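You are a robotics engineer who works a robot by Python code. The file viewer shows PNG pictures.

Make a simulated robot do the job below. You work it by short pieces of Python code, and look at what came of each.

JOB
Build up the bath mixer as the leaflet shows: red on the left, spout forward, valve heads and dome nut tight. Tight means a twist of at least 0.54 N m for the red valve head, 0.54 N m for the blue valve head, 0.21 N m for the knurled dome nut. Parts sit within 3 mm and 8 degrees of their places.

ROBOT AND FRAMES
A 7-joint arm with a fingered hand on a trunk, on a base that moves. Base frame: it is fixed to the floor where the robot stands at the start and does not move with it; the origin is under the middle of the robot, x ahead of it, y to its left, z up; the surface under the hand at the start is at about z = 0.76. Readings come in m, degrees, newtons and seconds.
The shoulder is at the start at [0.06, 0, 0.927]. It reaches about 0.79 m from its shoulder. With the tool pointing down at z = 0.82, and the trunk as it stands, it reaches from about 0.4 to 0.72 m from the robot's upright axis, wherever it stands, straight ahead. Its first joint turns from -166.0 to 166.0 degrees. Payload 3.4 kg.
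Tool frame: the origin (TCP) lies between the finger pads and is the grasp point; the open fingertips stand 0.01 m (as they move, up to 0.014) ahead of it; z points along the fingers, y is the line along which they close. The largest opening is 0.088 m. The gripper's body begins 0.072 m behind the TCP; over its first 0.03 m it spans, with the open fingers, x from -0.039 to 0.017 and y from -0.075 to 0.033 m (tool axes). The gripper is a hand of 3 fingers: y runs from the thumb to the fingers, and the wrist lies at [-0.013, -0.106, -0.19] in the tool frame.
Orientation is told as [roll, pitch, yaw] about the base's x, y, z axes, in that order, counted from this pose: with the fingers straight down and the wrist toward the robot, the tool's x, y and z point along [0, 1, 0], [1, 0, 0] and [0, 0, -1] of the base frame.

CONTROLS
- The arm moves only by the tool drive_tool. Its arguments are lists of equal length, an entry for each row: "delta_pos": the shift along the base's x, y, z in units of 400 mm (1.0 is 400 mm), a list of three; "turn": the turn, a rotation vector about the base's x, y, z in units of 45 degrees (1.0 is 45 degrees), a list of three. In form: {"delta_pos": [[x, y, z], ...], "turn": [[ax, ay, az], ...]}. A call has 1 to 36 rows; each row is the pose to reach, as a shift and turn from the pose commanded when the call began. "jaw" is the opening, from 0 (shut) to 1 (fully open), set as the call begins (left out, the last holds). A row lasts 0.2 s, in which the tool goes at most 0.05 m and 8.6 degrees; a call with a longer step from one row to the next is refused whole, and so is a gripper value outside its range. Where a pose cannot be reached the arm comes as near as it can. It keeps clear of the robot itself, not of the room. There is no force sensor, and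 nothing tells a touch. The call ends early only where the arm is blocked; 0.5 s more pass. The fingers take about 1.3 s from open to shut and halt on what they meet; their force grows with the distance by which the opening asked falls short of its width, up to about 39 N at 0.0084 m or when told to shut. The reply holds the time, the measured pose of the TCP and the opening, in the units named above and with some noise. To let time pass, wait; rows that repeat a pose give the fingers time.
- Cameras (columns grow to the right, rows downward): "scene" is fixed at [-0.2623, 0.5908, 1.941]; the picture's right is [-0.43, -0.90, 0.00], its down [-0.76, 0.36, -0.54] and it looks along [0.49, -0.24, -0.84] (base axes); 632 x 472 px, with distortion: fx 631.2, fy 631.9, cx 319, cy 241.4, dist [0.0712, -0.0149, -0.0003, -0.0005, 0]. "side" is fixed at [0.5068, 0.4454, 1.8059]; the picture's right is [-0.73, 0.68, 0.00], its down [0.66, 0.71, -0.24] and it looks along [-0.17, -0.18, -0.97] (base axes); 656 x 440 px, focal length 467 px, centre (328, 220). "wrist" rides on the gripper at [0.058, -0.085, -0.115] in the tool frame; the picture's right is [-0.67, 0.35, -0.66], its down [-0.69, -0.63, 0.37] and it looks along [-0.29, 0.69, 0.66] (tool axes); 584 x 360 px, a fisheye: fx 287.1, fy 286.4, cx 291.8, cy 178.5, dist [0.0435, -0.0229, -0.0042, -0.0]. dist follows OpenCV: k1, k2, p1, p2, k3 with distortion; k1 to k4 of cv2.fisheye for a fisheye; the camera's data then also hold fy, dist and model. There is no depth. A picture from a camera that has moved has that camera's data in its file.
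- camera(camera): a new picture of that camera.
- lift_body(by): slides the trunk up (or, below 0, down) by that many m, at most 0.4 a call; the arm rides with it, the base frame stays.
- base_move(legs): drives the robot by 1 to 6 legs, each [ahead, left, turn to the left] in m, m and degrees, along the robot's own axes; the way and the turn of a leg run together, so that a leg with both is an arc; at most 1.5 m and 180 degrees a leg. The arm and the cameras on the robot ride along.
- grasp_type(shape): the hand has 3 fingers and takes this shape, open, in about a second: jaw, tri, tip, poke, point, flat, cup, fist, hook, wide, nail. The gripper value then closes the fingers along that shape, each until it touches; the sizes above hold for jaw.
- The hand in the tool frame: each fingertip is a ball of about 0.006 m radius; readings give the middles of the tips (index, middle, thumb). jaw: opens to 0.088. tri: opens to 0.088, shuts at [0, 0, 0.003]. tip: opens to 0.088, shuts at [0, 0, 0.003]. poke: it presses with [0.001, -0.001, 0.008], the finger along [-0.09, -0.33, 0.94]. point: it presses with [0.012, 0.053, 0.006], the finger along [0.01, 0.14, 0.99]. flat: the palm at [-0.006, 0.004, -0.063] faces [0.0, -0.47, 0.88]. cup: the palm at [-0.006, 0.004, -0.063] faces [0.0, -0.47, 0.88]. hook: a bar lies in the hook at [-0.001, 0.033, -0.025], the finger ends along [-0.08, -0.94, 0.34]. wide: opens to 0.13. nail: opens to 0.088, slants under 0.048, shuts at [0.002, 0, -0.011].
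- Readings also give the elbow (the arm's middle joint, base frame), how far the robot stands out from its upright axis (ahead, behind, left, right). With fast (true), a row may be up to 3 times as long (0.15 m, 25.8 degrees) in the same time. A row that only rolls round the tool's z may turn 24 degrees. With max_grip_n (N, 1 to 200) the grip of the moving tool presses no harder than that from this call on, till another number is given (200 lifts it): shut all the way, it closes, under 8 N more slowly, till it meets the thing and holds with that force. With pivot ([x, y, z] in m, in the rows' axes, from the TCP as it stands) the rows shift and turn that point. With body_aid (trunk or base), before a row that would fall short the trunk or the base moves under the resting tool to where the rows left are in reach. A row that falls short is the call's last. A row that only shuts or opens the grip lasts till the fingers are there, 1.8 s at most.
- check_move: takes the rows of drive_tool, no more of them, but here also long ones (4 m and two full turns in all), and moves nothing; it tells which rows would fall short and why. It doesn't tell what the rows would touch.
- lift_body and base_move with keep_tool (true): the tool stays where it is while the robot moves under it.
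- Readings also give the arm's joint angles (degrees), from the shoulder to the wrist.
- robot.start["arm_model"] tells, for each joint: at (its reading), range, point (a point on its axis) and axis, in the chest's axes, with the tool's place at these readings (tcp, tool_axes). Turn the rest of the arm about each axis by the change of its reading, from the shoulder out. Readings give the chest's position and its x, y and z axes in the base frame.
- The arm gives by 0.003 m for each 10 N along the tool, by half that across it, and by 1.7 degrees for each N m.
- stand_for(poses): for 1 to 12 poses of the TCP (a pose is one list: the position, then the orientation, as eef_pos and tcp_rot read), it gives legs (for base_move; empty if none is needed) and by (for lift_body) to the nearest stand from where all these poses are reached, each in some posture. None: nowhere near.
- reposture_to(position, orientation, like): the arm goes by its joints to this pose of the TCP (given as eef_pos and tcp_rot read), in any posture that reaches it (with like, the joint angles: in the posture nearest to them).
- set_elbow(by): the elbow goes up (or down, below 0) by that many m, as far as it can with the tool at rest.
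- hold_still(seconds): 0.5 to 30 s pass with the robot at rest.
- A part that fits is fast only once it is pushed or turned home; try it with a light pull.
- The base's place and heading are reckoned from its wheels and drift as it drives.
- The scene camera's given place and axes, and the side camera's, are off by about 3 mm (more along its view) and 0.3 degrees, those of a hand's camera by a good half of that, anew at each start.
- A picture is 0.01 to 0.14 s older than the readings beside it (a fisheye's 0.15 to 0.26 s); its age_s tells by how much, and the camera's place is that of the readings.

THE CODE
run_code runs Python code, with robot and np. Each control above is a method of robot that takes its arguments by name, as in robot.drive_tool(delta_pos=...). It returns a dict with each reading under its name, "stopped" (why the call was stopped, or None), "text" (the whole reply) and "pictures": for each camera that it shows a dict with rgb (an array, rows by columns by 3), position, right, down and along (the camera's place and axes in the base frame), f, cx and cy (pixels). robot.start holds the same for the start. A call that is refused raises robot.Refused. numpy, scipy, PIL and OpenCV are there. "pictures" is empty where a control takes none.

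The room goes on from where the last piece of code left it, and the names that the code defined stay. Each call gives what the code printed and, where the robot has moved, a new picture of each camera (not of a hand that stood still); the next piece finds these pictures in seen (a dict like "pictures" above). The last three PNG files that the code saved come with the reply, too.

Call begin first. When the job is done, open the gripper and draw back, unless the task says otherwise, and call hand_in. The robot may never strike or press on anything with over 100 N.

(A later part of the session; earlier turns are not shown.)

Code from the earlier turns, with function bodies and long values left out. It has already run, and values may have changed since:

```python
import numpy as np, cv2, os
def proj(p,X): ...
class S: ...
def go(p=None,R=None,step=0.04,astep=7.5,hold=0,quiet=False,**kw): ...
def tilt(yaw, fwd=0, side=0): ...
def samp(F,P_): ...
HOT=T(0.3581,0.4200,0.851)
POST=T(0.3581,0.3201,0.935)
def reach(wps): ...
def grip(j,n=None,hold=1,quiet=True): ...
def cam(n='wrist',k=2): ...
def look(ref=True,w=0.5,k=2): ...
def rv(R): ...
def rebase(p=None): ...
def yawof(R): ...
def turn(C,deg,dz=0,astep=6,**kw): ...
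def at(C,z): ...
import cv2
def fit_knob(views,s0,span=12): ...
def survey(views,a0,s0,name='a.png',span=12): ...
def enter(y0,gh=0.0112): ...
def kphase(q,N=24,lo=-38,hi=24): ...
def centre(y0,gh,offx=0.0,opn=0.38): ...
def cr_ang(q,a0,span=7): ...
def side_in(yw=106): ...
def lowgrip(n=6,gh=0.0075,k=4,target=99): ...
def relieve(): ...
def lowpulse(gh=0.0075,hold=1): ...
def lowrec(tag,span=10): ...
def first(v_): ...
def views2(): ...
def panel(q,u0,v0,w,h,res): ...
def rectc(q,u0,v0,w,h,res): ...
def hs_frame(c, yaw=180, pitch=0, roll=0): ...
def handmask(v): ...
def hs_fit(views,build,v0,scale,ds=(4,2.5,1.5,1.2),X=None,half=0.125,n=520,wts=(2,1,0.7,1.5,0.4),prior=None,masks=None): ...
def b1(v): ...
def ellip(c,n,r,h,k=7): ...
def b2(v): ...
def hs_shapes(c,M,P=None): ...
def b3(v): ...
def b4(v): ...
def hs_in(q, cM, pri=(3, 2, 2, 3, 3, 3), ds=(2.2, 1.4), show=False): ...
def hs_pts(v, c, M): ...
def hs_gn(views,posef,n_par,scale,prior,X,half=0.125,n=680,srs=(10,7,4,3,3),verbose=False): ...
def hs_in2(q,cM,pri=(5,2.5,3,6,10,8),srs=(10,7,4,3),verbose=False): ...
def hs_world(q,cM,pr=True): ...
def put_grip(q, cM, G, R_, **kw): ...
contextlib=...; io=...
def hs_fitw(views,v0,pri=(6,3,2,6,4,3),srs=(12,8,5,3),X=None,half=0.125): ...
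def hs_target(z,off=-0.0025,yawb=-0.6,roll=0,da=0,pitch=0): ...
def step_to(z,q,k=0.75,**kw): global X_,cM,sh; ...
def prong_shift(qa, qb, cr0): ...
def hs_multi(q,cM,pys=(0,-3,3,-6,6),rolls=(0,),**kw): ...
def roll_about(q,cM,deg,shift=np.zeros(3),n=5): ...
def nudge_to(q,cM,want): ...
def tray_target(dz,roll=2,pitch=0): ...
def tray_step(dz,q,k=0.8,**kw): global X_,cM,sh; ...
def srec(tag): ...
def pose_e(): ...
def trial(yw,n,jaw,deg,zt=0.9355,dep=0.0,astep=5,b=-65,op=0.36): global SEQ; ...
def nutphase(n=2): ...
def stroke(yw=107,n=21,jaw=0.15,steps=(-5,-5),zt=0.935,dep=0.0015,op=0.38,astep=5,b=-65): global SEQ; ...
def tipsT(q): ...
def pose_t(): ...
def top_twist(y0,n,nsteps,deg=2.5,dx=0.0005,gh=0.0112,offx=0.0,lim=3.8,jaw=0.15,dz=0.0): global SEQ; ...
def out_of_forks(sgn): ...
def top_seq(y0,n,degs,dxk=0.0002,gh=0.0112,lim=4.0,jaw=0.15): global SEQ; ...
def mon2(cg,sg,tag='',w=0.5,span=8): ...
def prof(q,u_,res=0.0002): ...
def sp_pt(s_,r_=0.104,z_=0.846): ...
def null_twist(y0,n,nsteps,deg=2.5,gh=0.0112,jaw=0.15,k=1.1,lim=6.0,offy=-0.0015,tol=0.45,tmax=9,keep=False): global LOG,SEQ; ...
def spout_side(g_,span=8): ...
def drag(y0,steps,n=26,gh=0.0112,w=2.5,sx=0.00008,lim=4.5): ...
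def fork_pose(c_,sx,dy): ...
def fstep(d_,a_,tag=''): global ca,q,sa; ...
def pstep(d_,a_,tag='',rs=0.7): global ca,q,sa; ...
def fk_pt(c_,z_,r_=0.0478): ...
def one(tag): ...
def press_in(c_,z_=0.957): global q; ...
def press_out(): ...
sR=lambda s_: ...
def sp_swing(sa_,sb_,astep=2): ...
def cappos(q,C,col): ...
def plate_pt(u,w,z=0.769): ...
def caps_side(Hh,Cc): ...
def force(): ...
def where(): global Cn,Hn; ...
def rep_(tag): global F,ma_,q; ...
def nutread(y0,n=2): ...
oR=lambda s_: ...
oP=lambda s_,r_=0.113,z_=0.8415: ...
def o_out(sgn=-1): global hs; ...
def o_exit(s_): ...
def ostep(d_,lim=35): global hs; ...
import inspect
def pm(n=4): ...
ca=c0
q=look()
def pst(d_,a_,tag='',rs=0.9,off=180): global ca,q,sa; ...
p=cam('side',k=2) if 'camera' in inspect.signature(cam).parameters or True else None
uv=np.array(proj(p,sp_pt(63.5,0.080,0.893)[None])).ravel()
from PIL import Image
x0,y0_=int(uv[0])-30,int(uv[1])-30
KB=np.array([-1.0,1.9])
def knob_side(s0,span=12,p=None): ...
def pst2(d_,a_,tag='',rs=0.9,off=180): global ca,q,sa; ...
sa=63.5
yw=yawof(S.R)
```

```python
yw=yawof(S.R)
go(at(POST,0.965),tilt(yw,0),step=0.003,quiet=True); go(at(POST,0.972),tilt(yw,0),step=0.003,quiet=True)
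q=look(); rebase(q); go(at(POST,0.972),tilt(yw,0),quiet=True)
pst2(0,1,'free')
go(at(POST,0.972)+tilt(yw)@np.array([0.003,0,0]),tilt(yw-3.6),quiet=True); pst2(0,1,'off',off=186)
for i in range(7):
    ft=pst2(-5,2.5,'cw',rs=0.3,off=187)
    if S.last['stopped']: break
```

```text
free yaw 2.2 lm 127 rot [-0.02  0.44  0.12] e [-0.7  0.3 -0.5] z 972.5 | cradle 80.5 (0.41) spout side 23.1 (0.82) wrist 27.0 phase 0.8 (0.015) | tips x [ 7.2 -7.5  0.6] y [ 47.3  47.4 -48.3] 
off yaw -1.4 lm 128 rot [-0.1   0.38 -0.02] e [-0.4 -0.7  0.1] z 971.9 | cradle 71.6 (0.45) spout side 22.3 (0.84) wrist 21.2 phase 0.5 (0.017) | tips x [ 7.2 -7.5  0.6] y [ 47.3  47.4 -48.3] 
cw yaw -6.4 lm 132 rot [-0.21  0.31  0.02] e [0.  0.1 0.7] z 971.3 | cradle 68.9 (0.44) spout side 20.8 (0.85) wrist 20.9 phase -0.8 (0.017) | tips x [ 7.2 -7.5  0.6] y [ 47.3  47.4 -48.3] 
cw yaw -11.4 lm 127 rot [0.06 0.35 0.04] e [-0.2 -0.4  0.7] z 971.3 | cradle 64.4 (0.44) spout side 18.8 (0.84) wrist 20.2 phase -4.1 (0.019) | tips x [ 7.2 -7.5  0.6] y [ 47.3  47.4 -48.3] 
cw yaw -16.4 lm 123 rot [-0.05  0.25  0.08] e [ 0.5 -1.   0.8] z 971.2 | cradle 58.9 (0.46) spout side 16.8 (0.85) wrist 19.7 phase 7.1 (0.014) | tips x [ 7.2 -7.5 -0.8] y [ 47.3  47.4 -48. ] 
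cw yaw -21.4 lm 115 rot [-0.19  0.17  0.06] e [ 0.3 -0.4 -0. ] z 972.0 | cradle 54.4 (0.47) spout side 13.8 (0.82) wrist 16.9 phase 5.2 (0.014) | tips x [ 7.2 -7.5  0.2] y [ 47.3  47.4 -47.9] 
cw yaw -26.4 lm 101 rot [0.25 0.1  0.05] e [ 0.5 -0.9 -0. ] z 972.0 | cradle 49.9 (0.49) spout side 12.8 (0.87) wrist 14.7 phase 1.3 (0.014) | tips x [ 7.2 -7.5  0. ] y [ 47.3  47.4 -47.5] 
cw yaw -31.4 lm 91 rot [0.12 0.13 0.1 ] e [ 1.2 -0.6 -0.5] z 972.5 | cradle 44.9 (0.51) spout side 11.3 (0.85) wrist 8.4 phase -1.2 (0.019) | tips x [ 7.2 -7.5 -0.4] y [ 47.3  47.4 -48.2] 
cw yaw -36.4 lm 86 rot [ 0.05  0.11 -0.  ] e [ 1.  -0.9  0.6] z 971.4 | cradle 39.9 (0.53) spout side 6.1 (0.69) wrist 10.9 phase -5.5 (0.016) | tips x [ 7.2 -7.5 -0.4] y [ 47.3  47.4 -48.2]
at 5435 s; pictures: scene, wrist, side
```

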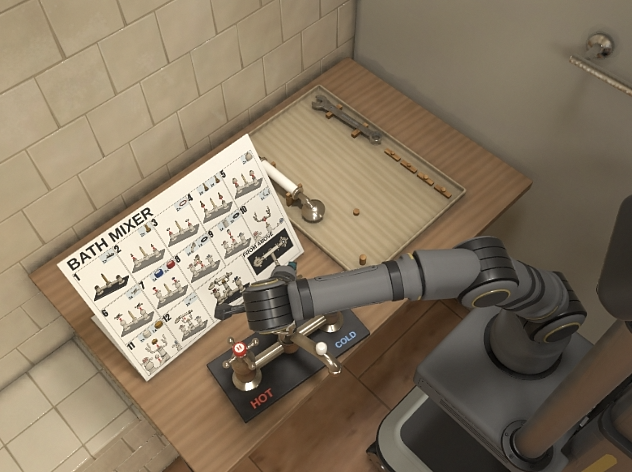

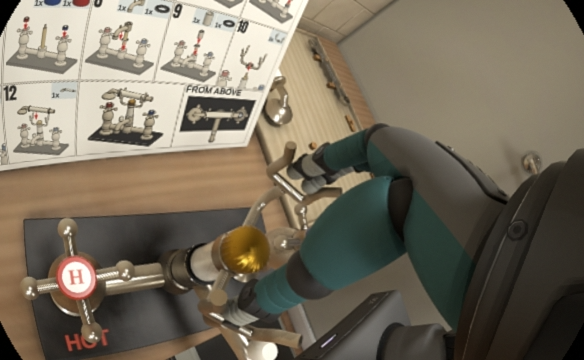

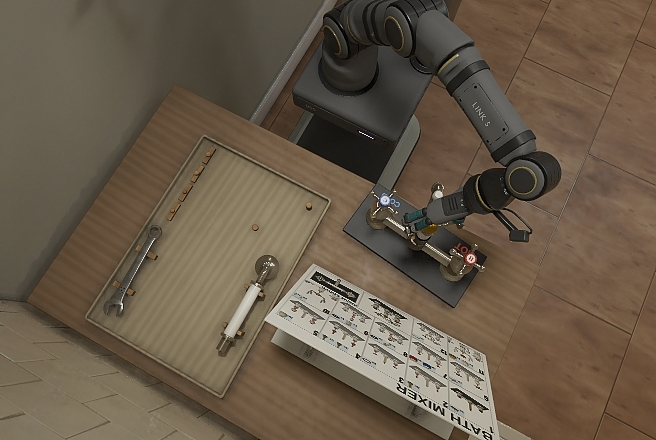

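```python
out_of_forks(-1)
V=views2(); print(survey(V,40,9.5)); print(knob_side(S.sa))
print(S.nz, S.last['shape'])
```

```text
cradle ang 39.2 lean a -0.0 l 1.0 score 0.47
spout ang 5.8 r 80.6 knob z 882.6 score 0.80
(array([39.2383, -0.015 ,  0.9622]), np.float64(5.84154470609469), array([0.1487, 0.3935, 0.8826]))
(np.float64(1.0915447060946901), np.float32(0.047377482))
0.9265 tri
at 5445 s; pictures: scene, wrist, side, a.png
```

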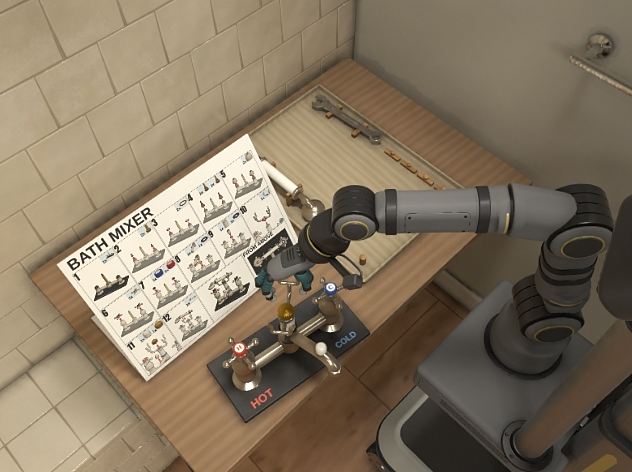

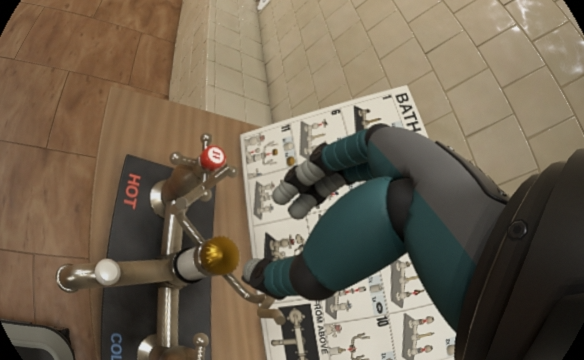

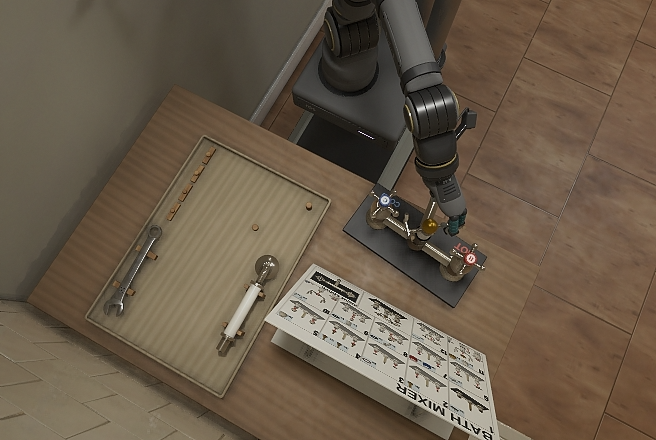

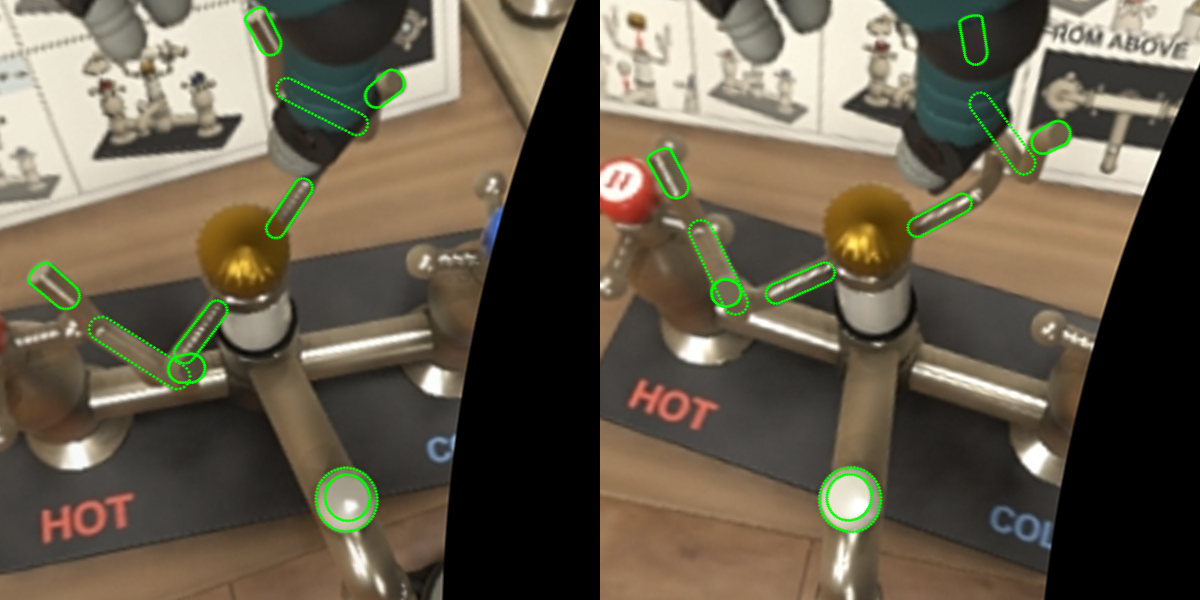

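```python
S.cra=39.2; sa=5.8
y0=80
grip(0.40,n=15)
q=enter(y0,0.0125)
centre(y0,0.0112)
def nst(tag,dcr=0):
    global sa
    q_,e_=pose_t(); ft=np.array(S.last['fingertips'])*1000
    S.cra=cr_ang(q_,S.cra+dcr,5)[0]
    with contextlib.redirect_stdout(io.StringIO()): sa,_=fit_knob([q_],sa,5)
    ph,am,_=kphase(q_)
    print(tag,'yaw %.1f lag %.2f e %s open %.1f tips x %s | phase %.1f (%.3f) cradle %.1f spout %.1f'%(yawof(S.R),e_[0],e_[1:].round(1),S.last['opening']*1000,ft[:,0].round(1),ph,am,S.cra,sa))
    return e_,ft
nst('free')
grip(0.15,n=20,hold=3); nst('closed')
for i in range(3):
    turn(at(POST,0),-4,astep=2); e_,ft=nst('cw',-2)
    if abs(ft[2,0])>3.8: break
```

```text
open: nut z 927.05 x 0.2 s 0.56
phase -7.2 (0.031) nut z 927.1 x -0.0 post in tool [-0.3  0.7 11.6]
free yaw 80.0 lag 0.54 e [ 0.2 -0.5 -0.3] open 35.8 tips x [ 6.7 -6.9  0.2] | phase -7.3 (0.032) cradle 39.0 spout 6.1
closed yaw 80.0 lag 0.55 e [ 0.6 -0.8  0.1] open 23.0 tips x [ 7.2 -6.9  0. ] | phase -3.4 (0.005) cradle 39.0 spout 6.1
cw yaw 76.0 lag 0.59 e [ 1.1 -0.9  0.1] open 22.5 tips x [ 6.3 -7.2 -0.9] | phase -5.0 (0.020) cradle 38.7 spout 6.1
cw yaw 72.0 lag 0.75 e [ 1.4 -0.7  0.2] open 22.2 tips x [ 6.3 -7.2 -2.8] | phase -5.4 (0.034) cradle 38.0 spout 6.0
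cw yaw 68.0 lag 0.75 e [ 0.5 -1.  -0.2] open 22.0 tips x [ 7.7 -7.2 -2.8] | phase -6.6 (0.035) cradle 37.5 spout 5.9
at 5457 s; pictures: scene, wrist, side
```

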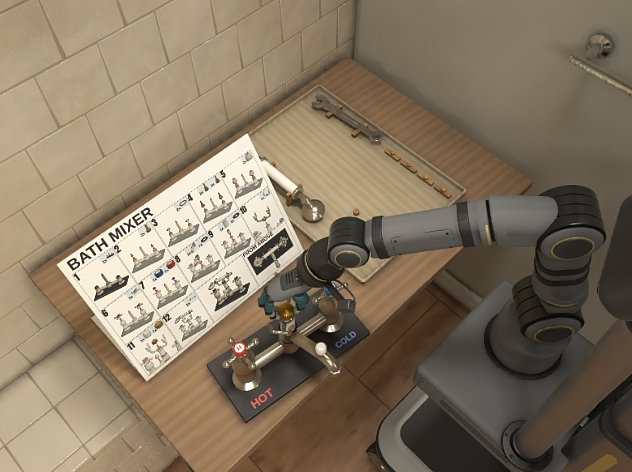

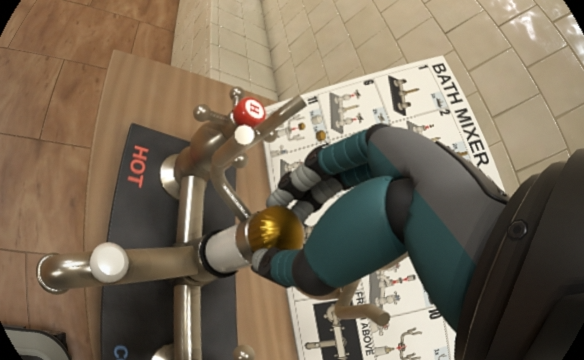

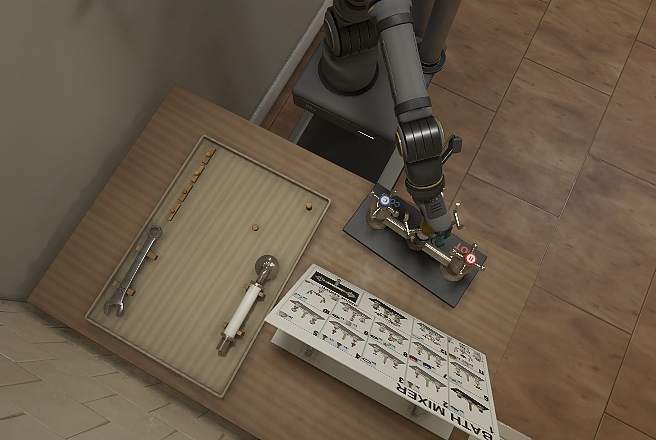

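```python
for i in range(3):
    turn(at(POST,0),-3,astep=1.5); e_,ft=nst('cw',-1)
    if abs(ft[2,0])>4.0: break
grip(0.40,hold=2); nst('open')
```

```text
cw yaw 65.0 lag 0.79 e [ 0.6 -0.8  0.2] open 22.0 tips x [ 7.7 -7.2 -0.7] | phase 6.3 (0.041) cradle 36.5 spout 5.7
cw yaw 62.0 lag 0.97 e [ 1.3 -0.8  0.2] open 22.5 tips x [ 7.1 -7.2  0.2] | phase 2.4 (0.006) cradle 36.0 spout 5.5
cw yaw 59.0 lag 0.76 e [ 1.1 -0.8  0.2] open 22.5 tips x [ 7.1 -7.2  0.2] | phase -7.1 (0.011) cradle 34.5 spout 5.4
open yaw 59.0 lag 0.22 e [0.6 0.1 0.5] open 36.3 tips x [ 7.4 -7.  -0.5] | phase 5.1 (0.024) cradle 33.7 spout 5.8
at 5463 s; pictures: scene, wrist, side
```

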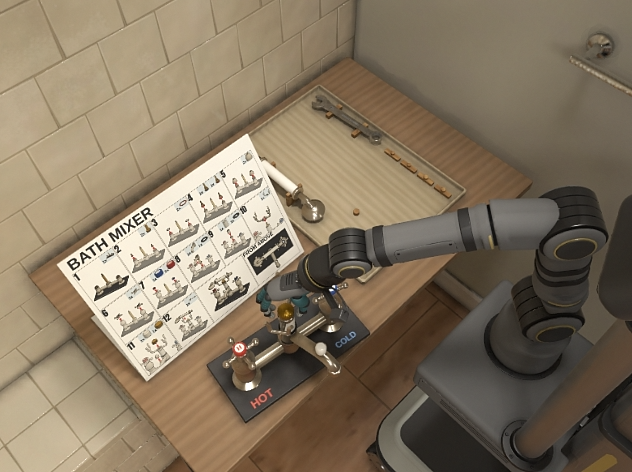

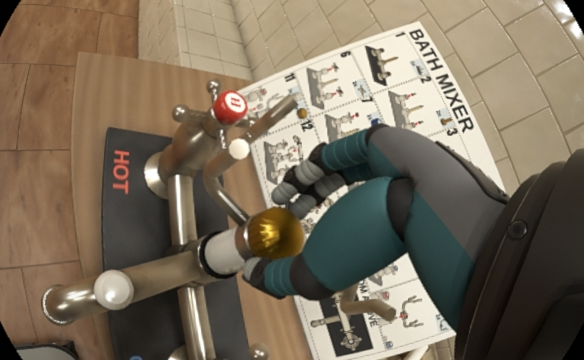

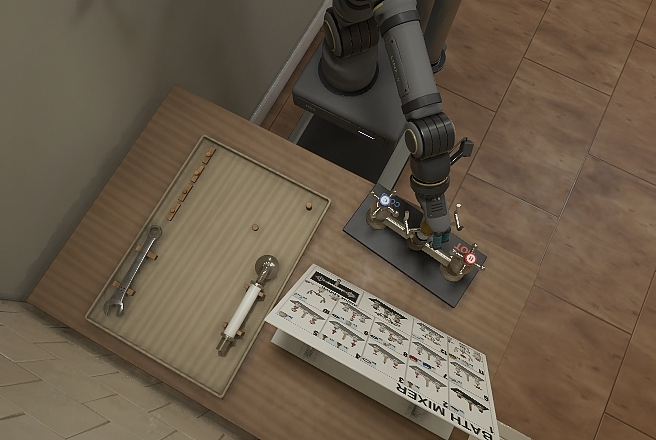

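```python
def strips(QS,name='a.png',z0=0.9270,z1=0.9400,azc=None):
    rows=[]
    az0=None
    for q_ in QS:
        cam_=q_['position']-POST; az=np.degrees(np.arctan2(cam_[1],cam_[0]))
        if az0 is None: az0=round(az) if azc is None else azc
        an_=np.arange(az0-85,az0+65,0.15); zz=np.linspace(z1,z0,70)
        A_,Z_=np.meshgrid(np.radians(an_),zz); X_=np.stack([POST[0]+0.0146*np.cos(A_),POST[1]+0.0146*np.sin(A_),Z_],-1)
        uv=np.array(proj(q_,X_.reshape(-1,3))).reshape(A_.shape+(2,)).astype(np.float32)
        im=cv2.remap(q_['rgb'].astype(np.float32),uv[...,0],uv[...,1],cv2.INTER_CUBIC)
        im=np.clip(255*(np.clip(im,0,255)/255)**0.6,0,255).astype(np.uint8).copy()
        for a_ in np.arange(np.ceil(an_[0]/15)*15,an_[-1],15): x_=int((a_-an_[0])/0.15); im[-6:,x_:x_+2]=(0,255,0)
        rows.append(im); rows.append(np.zeros((3,im.shape[1],3),np.uint8))
    Image.fromarray(np.vstack(rows)).save(name)
def nst(tag,dcr=0):
    global sa
    q_,e_=pose_t(); ft=np.array(S.last['fingertips'])*1000; QS.append(q_)
    S.cra=cr_ang(q_,S.cra+dcr,5)[0]
    with contextlib.redirect_stdout(io.StringIO()): sa,_=fit_knob([q_],sa,5)
    ph,am,_=kphase(q_)
    print(tag,'yaw %.1f lag %.2f e %s open %.1f tips x %s | phase %.1f (%.3f) cradle %.1f spout %.1f'%(yawof(S.R),e_[0],e_[1:].round(1),S.last['opening']*1000,ft[:,0].round(1),ph,am,S.cra,sa))
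    return e_,ft
QS=[]
centre(77,0.0112); nst('free')
grip(0.15,n=22,hold=3); nst('closed')
for i in range(7):
    turn(at(POST,0),-3,astep=1.5); e_,ft=nst('cw',-0.5)
    if abs(ft[2,0])>4.0: break
grip(0.40,hold=2); nst('open')
centre(77,0.0112); nst('free')
strips(QS)
```

```text
phase 4.1 (0.028) nut z 927.4 x 0.4 post in tool [-0.5  0.3 11. ]
free yaw 77.0 lag -0.12 e [0.1 0.3 1. ] open 36.3 tips x [ 7.4 -7.  -0.5] | phase 4.0 (0.028) cradle 35.2 spout 5.8
closed yaw 77.0 lag -0.09 e [ 0.5 -0.4  1.1] open 21.4 tips x [ 6.9 -7.1 -0.4] | phase -7.0 (0.021) cradle 35.2 spout 5.9
cw yaw 74.0 lag 0.05 e [ 0.6 -0.4  1. ] open 21.1 tips x [ 6.9 -7.1 -1. ] | phase 7.4 (0.030) cradle 35.0 spout 5.9
cw yaw 71.0 lag 0.03 e [ 1.4 -0.7  1. ] open 20.7 tips x [ 6.9 -7.1 -3.1] | phase 5.9 (0.035) cradle 35.2 spout 5.8
cw yaw 68.0 lag 0.50 e [ 1.2 -0.7  0.9] open 20.7 tips x [ 8.7 -7.1 -3.1] | phase 4.8 (0.037) cradle 34.0 spout 5.5
cw yaw 65.0 lag 0.32 e [ 0.9 -0.7  0.9] open 20.9 tips x [ 8.7 -7.1 -3.1] | phase 3.4 (0.041) cradle 33.5 spout 5.5
cw yaw 62.0 lag 0.28 e [ 0.6 -0.7  0.8] open 20.4 tips x [ 8.7 -7.4 -1.6] | phase 2.0 (0.037) cradle 32.7 spout 5.4
cw yaw 59.0 lag 0.37 e [ 0.2 -0.7  0.7] open 20.4 tips x [ 8.7 -6.9 -2.2] | phase 1.5 (0.033) cradle 32.7 spout 5.5
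cw yaw 56.0 lag 0.42 e [ 0.3 -0.7  0.7] open 20.8 tips x [ 8.7 -6.9 -1.2] | phase -0.5 (0.021) cradle 31.2 spout 5.3
open yaw 56.0 lag -0.12 e [-0.5 -0.3  0.2] open 34.4 tips x [ 7.5 -7.3 -0.6] | phase 0.7 (0.023) cradle 32.7 spout 5.6
phase 0.9 (0.036) nut z 927.5 x 0.3 post in tool [-0.2  0.5 11.3]
free yaw 77.0 lag -0.04 e [ 0.2 -0.2 -0.1] open 34.4 tips x [ 7.5 -7.3 -0.6] | phase 0.9 (0.036) cradle 32.0 spout 5.8
at 5483 s; pictures: scene, wrist, side, a.png
```

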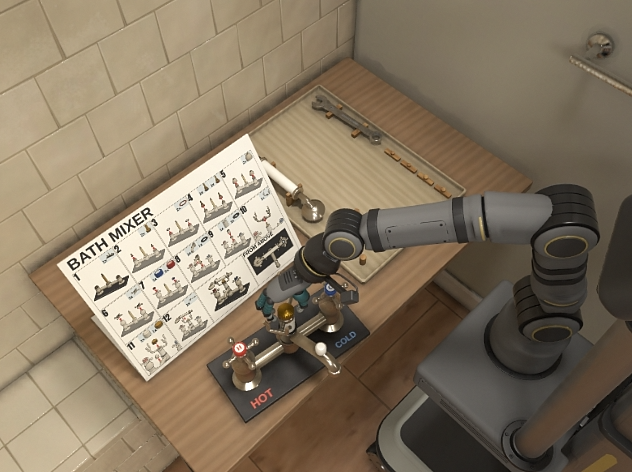

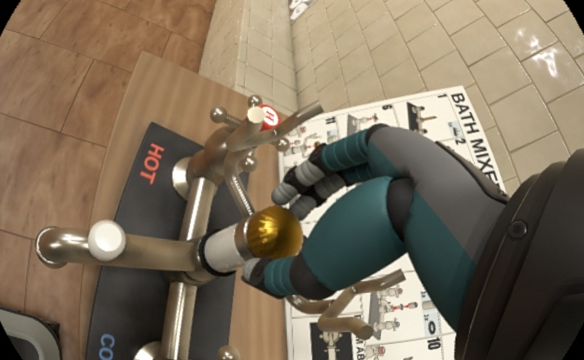

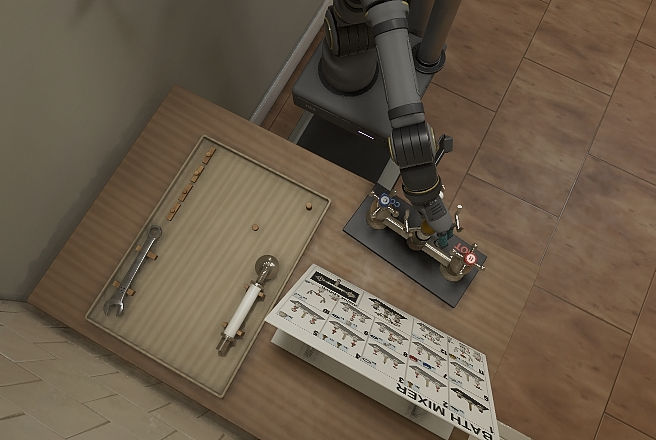

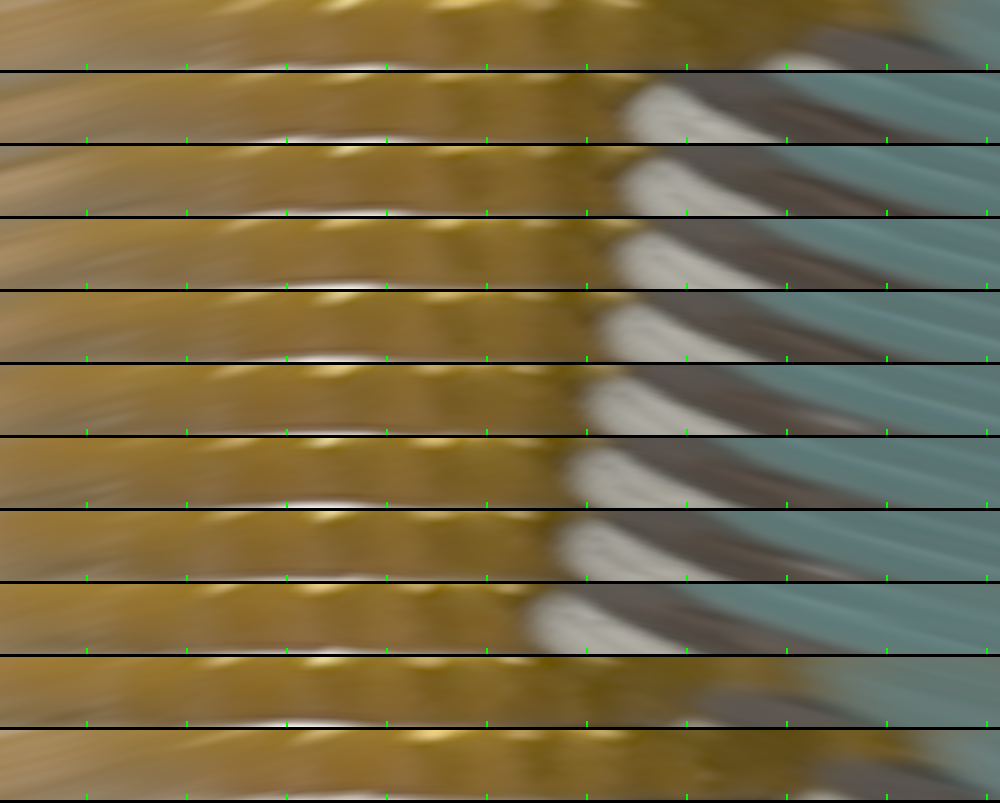

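```python
go(at(POST,0.975),S.R,step=0.015,quiet=True); go(at(POST,1.018),S.R,step=0.02,quiet=True)
c0=32.3; y0=108.7+c0-180
print(reach([(at(POST,1.018),tilt(20)),(at(POST,1.005),tilt(y0,1.0)),(at(POST,0.955),tilt(y0,1.0)),(at(POST,0.955),tilt(y0+25,1.0)),(at(POST,0.955),tilt(y0+25,-3.0)),(at(POST,0.955),tilt(y0-3,-3.0))]))
go(at(POST,1.018),tilt(20),quiet=True); grip(0.96,n=200); q=look(); rebase(q)
go(at(POST,1.012),tilt(y0,1.0),quiet=True); q=look(); print(q['nlm'],q['rms'],(q['tool'][0]-S.p)*1000)
if q['nlm']>15: rebase(q)
go(at(POST,0.990),tilt(y0,1.0),step=0.01,quiet=True); q=look(); print(q['nlm'],q['rms'],(q['tool'][0]-S.p)*1000)
if q['nlm']>15: rebase(q)
go(at(POST,0.970),tilt(y0,1.0),step=0.01,quiet=True)
sa=5.8; pst2(0,1,'in'); m0=pm(2)
for z_ in [0.962,0.9585,0.9555]:
    go(at(POST,z_),S.R,step=0.003,quiet=True); m=pm(2); ft=np.array(S.last['fingertips'])*1000
    print(z_,(m-m0).round(2),'F≈%.0f'%(-(m-m0)[2]/0.3),ft.round(1).tolist())
pst2(0,1,'press')
```

```text
(True, 'every row is in reach\nfingertips at the last pose, as now bent (base frame): [[0.241, 0.418, 0.952], [0.232, 0.407, 0.952], [0.2, 0.445, 0.955]]')
101 0.0497667765603893 [-0.3607  2.1341 -0.1028]
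86 0.0488318286526237 [-0.2642 -0.1185 -0.4695]
in yaw -39.0 lm 79 rot [ 0.01  0.1  -0.12] e [-0.6 -0.9 -0.6] z 970.6 | cradle 32.0 (0.54) spout side 5.8 (0.58) wrist 1.0 phase 1.7 (0.019) | tips x [ 7.2 -6.7  0.5] y [ 47.6  47.8 -48.9] 
0.962 [ 1.33 -0.67 -3.96  0.15  0.1   0.05] F≈13 [[7.3, 46.8, 2.8], [-6.7, 47.8, 3.5], [0.5, -48.9, 2.5]]
0.9585 [-1.33  0.83 -5.24  0.1   0.2   0.  ] F≈17 [[7.3, 46.8, 2.8], [-6.7, 47.8, 3.5], [0.5, -48.9, 2.5]]
0.9555 [-0.78  1.42 -8.63  0.1   0.3   0.1 ] F≈29 [[7.9, 48.0, 3.2], [-7.4, 49.1, 2.9], [0.5, -48.9, 2.5]]
press yaw -39.0 lm 74 rot [ 0.25  0.36 -0.04] e [-1.   0.4 -7.4] z 962.9 | cradle 32.8 (0.46) spout side 1.5 (0.22) wrist 2.4 phase 1.2 (0.026) | tips x [ 7.9 -7.4  0.5] y [ 48.   49.1 -48.9]
at 5509 s; pictures: scene, wrist, side
```

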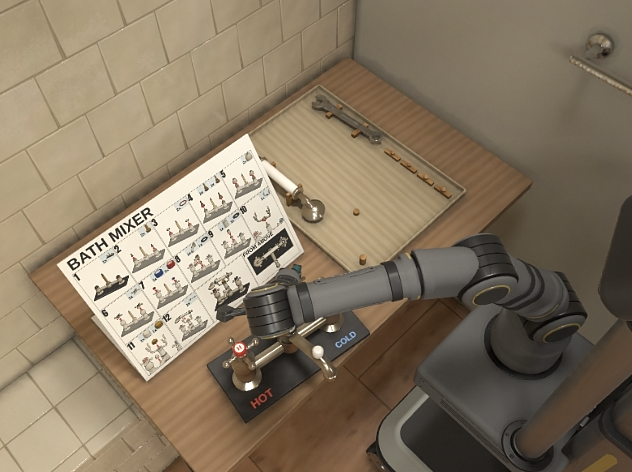

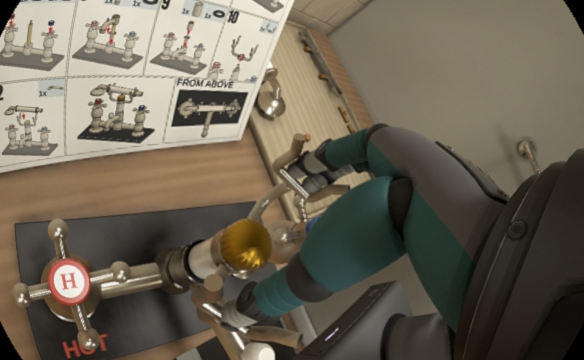

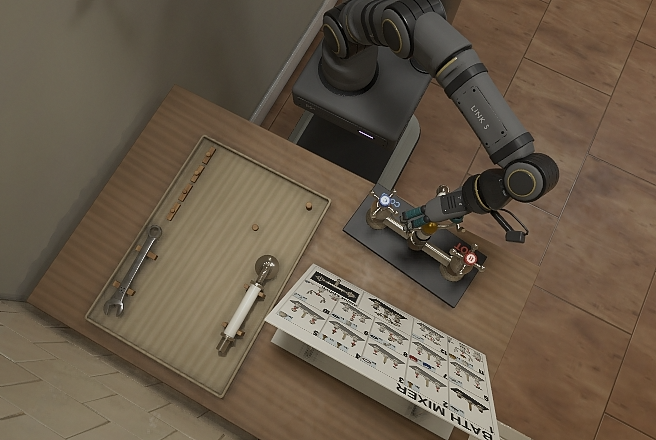

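```python
ps=cam('scene',k=3)
def disc_fit(p,uv,r_in,r_out,sr=5):
    g_=np.minimum(p['rgb'].astype(np.float32).min(-1),170); th=np.linspace(0,2*np.pi,32,endpoint=False); cs_=np.c_[np.cos(th),np.sin(th)]; b=(-9,None)
    for dx in np.arange(-sr,sr+.01,0.25):
        for dy in np.arange(-sr,sr+.01,0.25):
            u=uv+[dx,dy]; s_=np.tanh((samp(g_,u+r_in*cs_)-samp(g_,u+r_out*cs_))/40).mean()
            if s_>b[0]: b=(s_,u)
    return b
for s_ in [6,0,-5]:
    print(s_,np.array(proj(ps,sp_pt(s_,0.080,0.893)[None])).ravel())
uv=np.array(proj(ps,sp_pt(0,0.080,0.893)[None])).ravel(); print(disc_fit(ps,uv,4.0,7.0))
h1=cappos(ps,HOT,'r'); print(h1, HOT, np.array(proj(ps,np.array([h1[0],at(HOT,h1[0][2])]))))
Image.fromarray(np.clip(ps['rgb'],0,255).astype(np.uint8)[310:400,220:370]).resize((1200,720),Image.BICUBIC).save('a.png')
```

```text
6 [319.0717 346.7935]
0 [315.8756 350.0267]
-5 [312.9331 352.4846]
(np.float32(0.96306837), array([316.6256, 352.0267]))
(array([0.1968, 0.5245, 0.908 ]), 3608) [0.2032 0.5251 0.851 ] [[239.8007 350.7704]
 [238.1611 347.8263]]
at 5513 s; pictures: a.png
```

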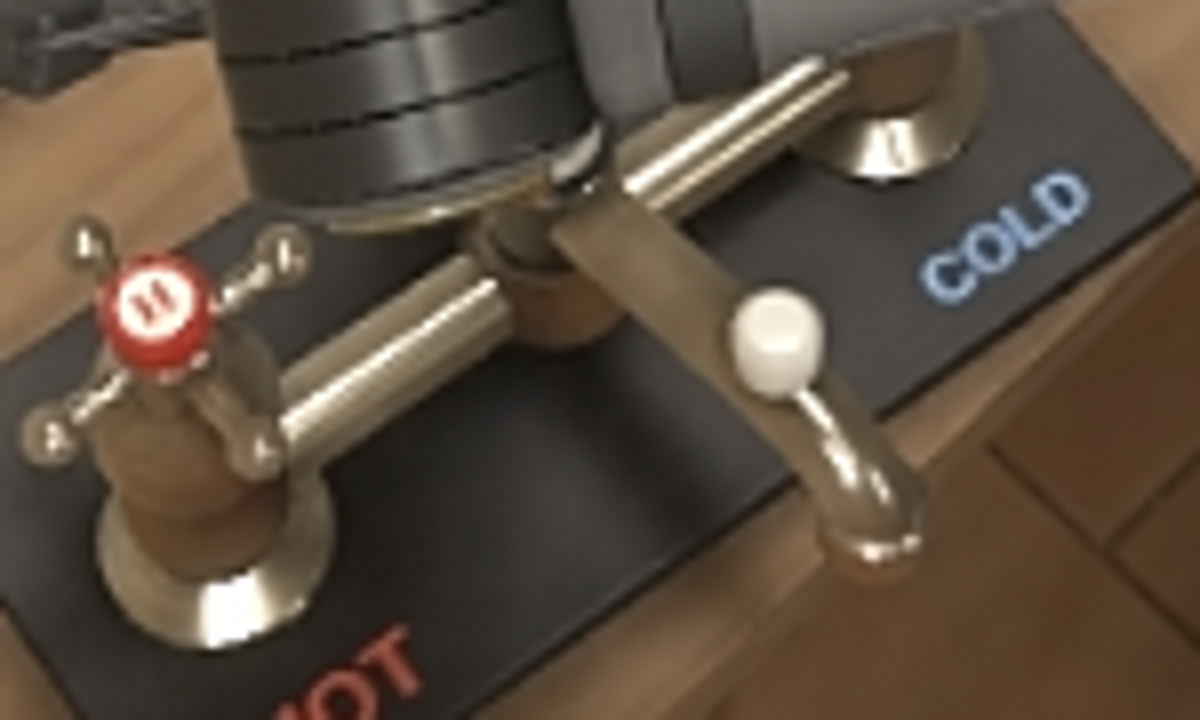

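```python
KBs=np.array([0.9,2.3])
def knob_scene(s0,span=12,p=None):
    p=p or cam('scene',k=2); g_=np.minimum(p['rgb'].astype(np.float32).min(-1),170)
    th=np.linspace(0,2*np.pi,32,endpoint=False); cs_=np.c_[np.cos(th),np.sin(th)]
    A_=np.arange(s0-span,s0+span+.01,0.25); sc_=[]
    for a_ in A_:
        uv=np.array(proj(p,sp_pt(a_,0.080,0.893)[None])).ravel()+KBs
        sc_.append(((samp(g_,uv+4.2*cs_)-samp(g_,uv+7.0*cs_))/100).clip(-1,1).mean())
    sc_=np.array(sc_); return A_[sc_.argmax()],sc_.max()
def pst3(d_,a_,tag='',rs=0.9,off=180):
    global ca,sa,q
    if d_: turn(at(POST,0),d_,astep=a_)
    q=look(k=3); e_=S.R.T@(q['tool'][0]-S.p)*1000; r_=S.R.T@rv(q['tool'][1]@S.R.T); ft=np.array(S.last['fingertips'])*1000
    s1,k1=knob_side(sa+rs*d_,8); s2,k2=knob_scene(sa+rs*d_,8)
    sa=s1 if k1>0.7 else (s2 if k2>0.5 else sa+rs*d_)
    ca,cs_=cr_ang(q,yawof(S.R)-108.7+off,6); ph,am,_=kphase(q)
    print(tag,'yaw %.1f lm %d rot %s e %s z %.1f | cradle %.1f (%.2f) spout side %.1f (%.2f) scene %.1f (%.2f) phase %.1f (%.3f) | tips x %s y %s'%(yawof(S.R),q['nlm'],r_.round(2),e_.round(1),q['tool'][0][2]*1000,ca,cs_,s1,k1,s2,k2,ph,am,ft[:,0].round(1),ft[:,1].round(1)),S.last['stopped'] or '')
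    return ft
sa=0; pst3(0,1,'press')
for i in range(5):
    ft=pst3(4,2,'ccw')
    if abs(ft[2,1])<42 or ft[1,1]<40 or S.last['stopped']: break
```

```text
press yaw -39.0 lm 74 rot [ 0.21  0.35 -0.03] e [-1.1  0.3 -7.4] z 962.9 | cradle 32.3 (0.45) spout side -0.2 (0.16) scene -0.5 (0.91) phase 1.5 (0.025) | tips x [ 7.9 -7.4  0.5] y [ 48.   49.1 -48.9] 
ccw yaw -35.0 lm 80 rot [-0.13  0.62  0.05] e [-1.1 -0.3 -7.5] z 963.0 | cradle 35.0 (0.46) spout side 0.1 (0.15) scene -0.2 (0.92) phase 1.5 (0.027) | tips x [ 7.1 -7.4  0.2] y [ 47.3  49.1 -48.2] 
ccw yaw -31.0 lm 87 rot [0.03 0.62 0.13] e [-1.8  0.3 -7.2] z 962.7 | cradle 38.5 (0.45) spout side 10.9 (0.11) scene -0.1 (0.92) phase 2.0 (0.024) | tips x [ 6.3 -7.4  0.2] y [ 47.9  49.1 -48.2] 
ccw yaw -27.0 lm 92 rot [ 0.06  0.52 -0.31] e [-1.3 -0.  -7.2] z 962.7 | cradle 42.5 (0.46) spout side 10.8 (0.09) scene 1.0 (0.93) phase 1.5 (0.021) | tips x [ 7.3 -7.4  0.2] y [ 47.2  49.1 -48.2] 
ccw yaw -23.0 lm 103 rot [-0.13  0.6  -0.09] e [-1.  -0.1 -6.6] z 962.1 | cradle 47.8 (0.43) spout side 6.1 (0.07) scene 1.9 (0.93) phase 1.6 (0.021) | tips x [ 7.2 -7.4  0. ] y [ 48.1  49.1 -50. ] 
ccw yaw -19.0 lm 111 rot [-0.14  0.69 -0.17] e [-2.2 -0.4 -7.1] z 962.6 | cradle 50.5 (0.44) spout side 4.7 (0.21) scene 5.0 (0.92) phase 2.0 (0.025) | tips x [ 7.2 -7.4 -0.9] y [ 48.1  49.1 -49.8]
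at 5540 s; pictures: scene, wrist, side
```

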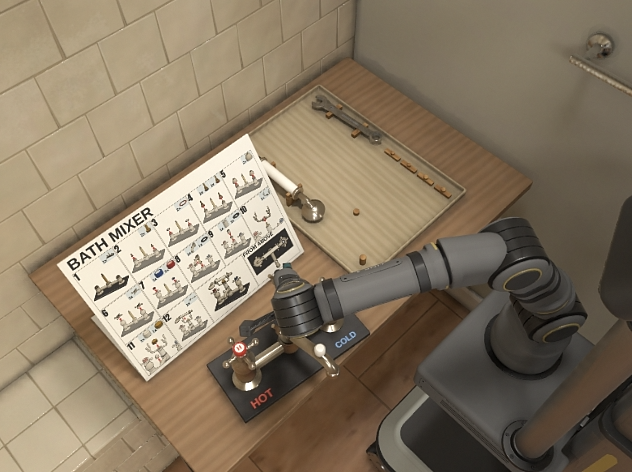

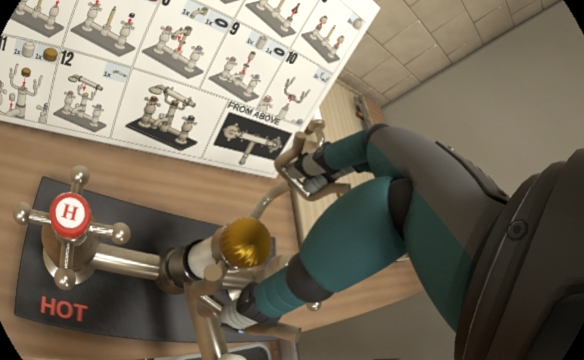

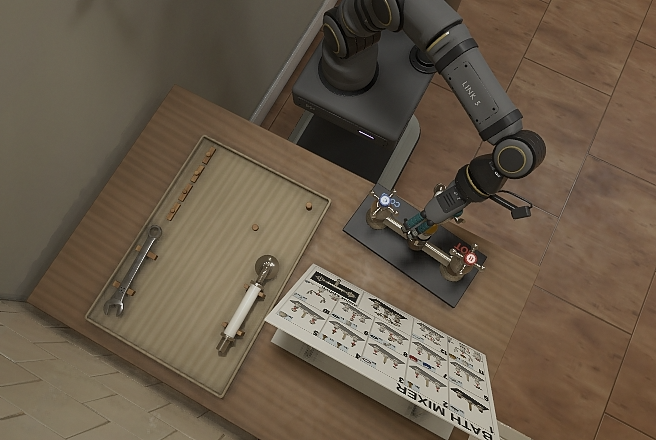

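```python
for i in range(3):
    ft=pst3(4,2,'ccw')
    if abs(ft[2,1])<42 or ft[1,1]<40 or S.last['stopped']: break
```

```text
ccw yaw -15.0 lm 122 rot [-0.12  0.76 -0.08] e [-2.3 -0.2 -7.2] z 962.7 | cradle 54.0 (0.46) spout side 7.1 (0.32) scene 8.1 (0.94) phase 1.7 (0.020) | tips x [ 7.6 -7.4 -0.9] y [ 48.7  49.1 -49.8] 
ccw yaw -11.0 lm 125 rot [ 0.08  0.38 -0.09] e [-1.7 -0.2 -7.2] z 962.7 | cradle 57.0 (0.46) spout side 8.2 (0.46) scene 11.2 (0.92) phase 3.4 (0.022) | tips x [ 7.5 -7.4 -0.9] y [ 46.8  49.1 -49.8] 
ccw yaw -7.0 lm 126 rot [ 0.01  0.41 -0.13] e [-1.9 -0.4 -7. ] z 962.5 | cradle 61.3 (0.44) spout side 15.3 (0.84) scene 16.5 (0.93) phase 5.8 (0.018) | tips x [ 7.5 -7.4 -0.9] y [ 46.8  49.1 -49.8]
at 5557 s; pictures: scene, wrist, side
```

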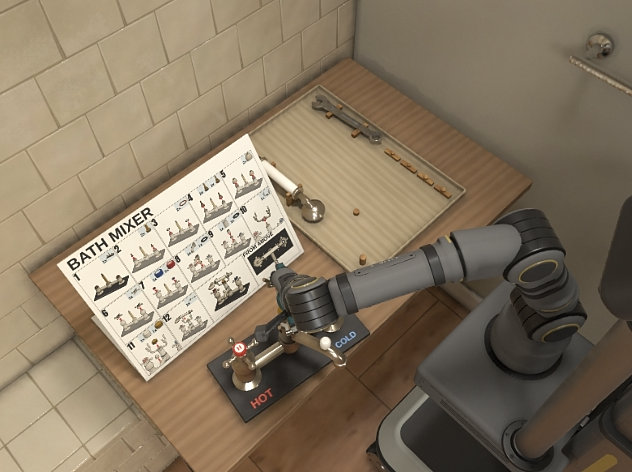

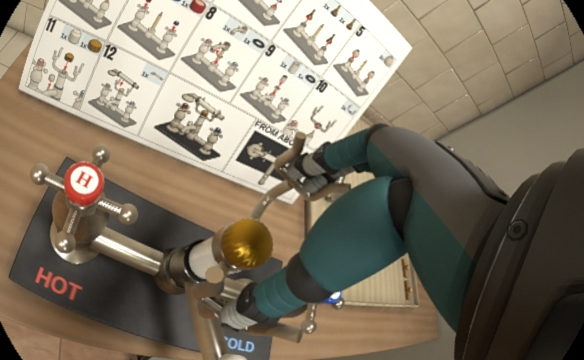

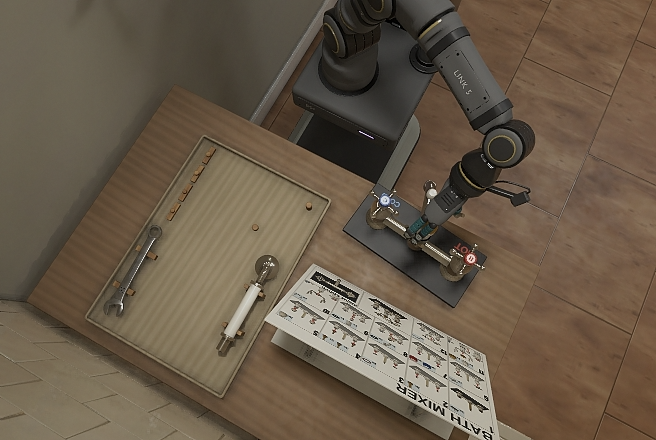

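```python
yw=yawof(S.R)
go(at(POST,0.965),tilt(yw,0.5),step=0.003,quiet=True); go(at(POST,0.972),tilt(yw,0),step=0.003,quiet=True)
q=look(); rebase(q); go(at(POST,0.972),tilt(yw,0),quiet=True)
pst3(0,1,'free',off=178)
go(at(POST,0.972)+tilt(yw)@np.array([0.003,0,0]),tilt(yw-3.6),quiet=True); pst3(0,1,'off',off=182)
for i in range(6):
    ft=pst3(-5,2.5,'cw',rs=0.35,off=184)
    if S.last['stopped']: break
```

```text
free yaw -7.0 lm 129 rot [ 0.2  -0.07 -0.17] e [-0.1 -0.1  0.3] z 971.7 | cradle 64.3 (0.42) spout side 15.3 (0.86) scene 17.3 (0.93) phase 6.0 (0.015) | tips x [ 7.1 -7.5  0.1] y [ 48.4  48.4 -49. ] 
off yaw -10.6 lm 127 rot [ 0.12 -0.1  -0.26] e [-0.3 -0.6  0. ] z 972.0 | cradle 64.2 (0.44) spout side 15.3 (0.85) scene 17.3 (0.93) phase 6.4 (0.017) | tips x [ 7.1 -7.5  0.1] y [ 48.4  48.4 -49. ] 
cw yaw -15.6 lm 124 rot [-0.01 -0.16 -0.27] e [-0.3 -0.  -0.3] z 972.3 | cradle 59.4 (0.46) spout side 14.3 (0.85) scene 16.0 (0.94) phase 4.6 (0.014) | tips x [ 7.1 -7.5  0.1] y [ 48.4  48.4 -49. ] 
cw yaw -20.6 lm 114 rot [ 0.17 -0.17 -0.1 ] e [ 0.2 -0.4  0.3] z 971.7 | cradle 54.4 (0.47) spout side 12.8 (0.88) scene 14.5 (0.92) phase 2.6 (0.022) | tips x [ 7.1 -7.5  0.1] y [ 48.4  48.4 -49. ] 
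cw yaw -25.6 lm 103 rot [ 0.06 -0.21 -0.15] e [ 0.2 -0.5 -0.2] z 972.2 | cradle 49.7 (0.48) spout side 11.3 (0.86) scene 12.8 (0.93) phase -2.3 (0.018) | tips x [ 7.1 -7.5  0.1] y [ 48.4  48.4 -49. ] 
cw yaw -30.6 lm 91 rot [-0.03 -0.14 -0.17] e [ 0.2  0.3 -0.2] z 972.2 | cradle 44.9 (0.49) spout side 10.5 (0.82) scene 11.3 (0.92) phase -6.5 (0.019) | tips x [ 7.1 -7.5 -0.2] y [ 48.4  48.4 -48.5] 
cw yaw -35.6 lm 85 rot [ 0.2  -0.25 -0.02] e [ 0.8 -0.5 -0.5] z 972.5 | cradle 39.9 (0.52) spout side 8.8 (0.78) scene 9.8 (0.94) phase 2.8 (0.019) | tips x [ 7.1 -7.5 -1.1] y [ 48.4  48.4 -49. ] 
cw yaw -40.6 lm 78 rot [ 0.13 -0.15 -0.16] e [ 0.8 -0.8 -0.2] z 972.2 | cradle 35.2 (0.52) spout side 5.3 (0.69) scene 8.0 (0.94) phase -1.0 (0.020) | tips x [ 7.1 -7.5 -1.1] y [ 48.4  48.4 -49. ]
at 5574 s; pictures: scene, wrist, side
```

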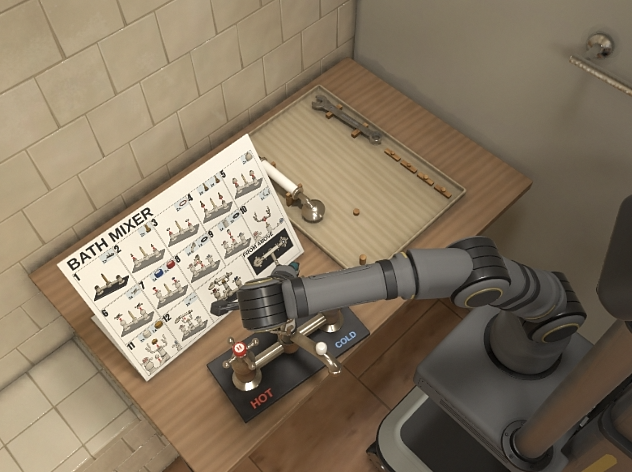

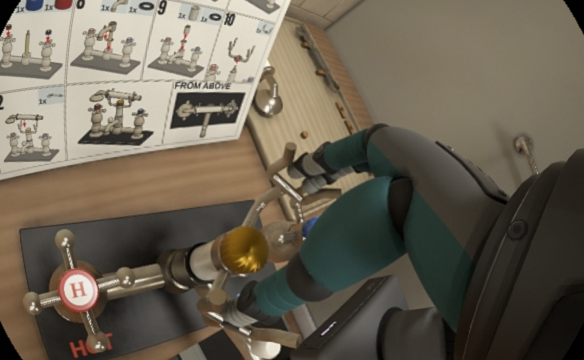

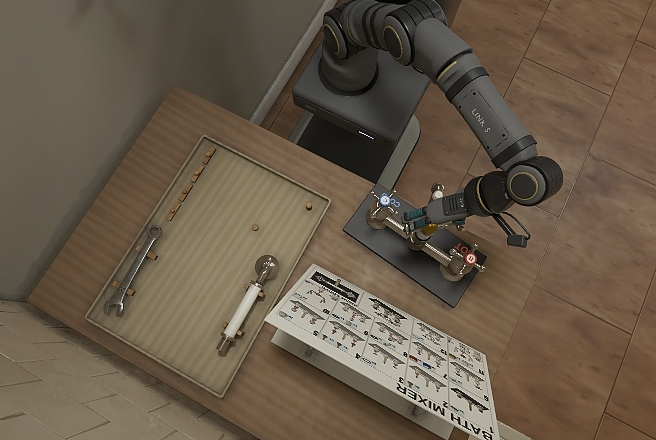

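```python
out_of_forks(-1)
V=views2(); print(survey(V,35,8)); print(knob_scene(S.sa))
c0=S.cr[0]; y0=108.7+c0
print(reach([(at(POST,1.012),tilt(100)),(at(POST,1.005),tilt(y0)),(at(POST,0.972),tilt(y0)),(at(POST,0.972),tilt(y0-25)),(at(POST,0.972),tilt(y0-52))]))
```

```text
cradle ang 36.4 lean a -0.6 l 0.1 score 0.44
spout ang 6.1 r 80.4 knob z 882.7 score 0.80
(array([36.4298, -0.5932,  0.0595]), np.float64(6.118404639581014), array([0.1491, 0.3933, 0.8827]))
(np.float64(7.618404639581014), np.float32(0.9457394))
(True, 'every row is in reach\nfingertips at the last pose, as now bent (base frame): [[0.212, 0.451, 0.969], [0.226, 0.453, 0.969], [0.222, 0.403, 0.971]]')
at 5583 s; pictures: scene, wrist, side, a.png
```

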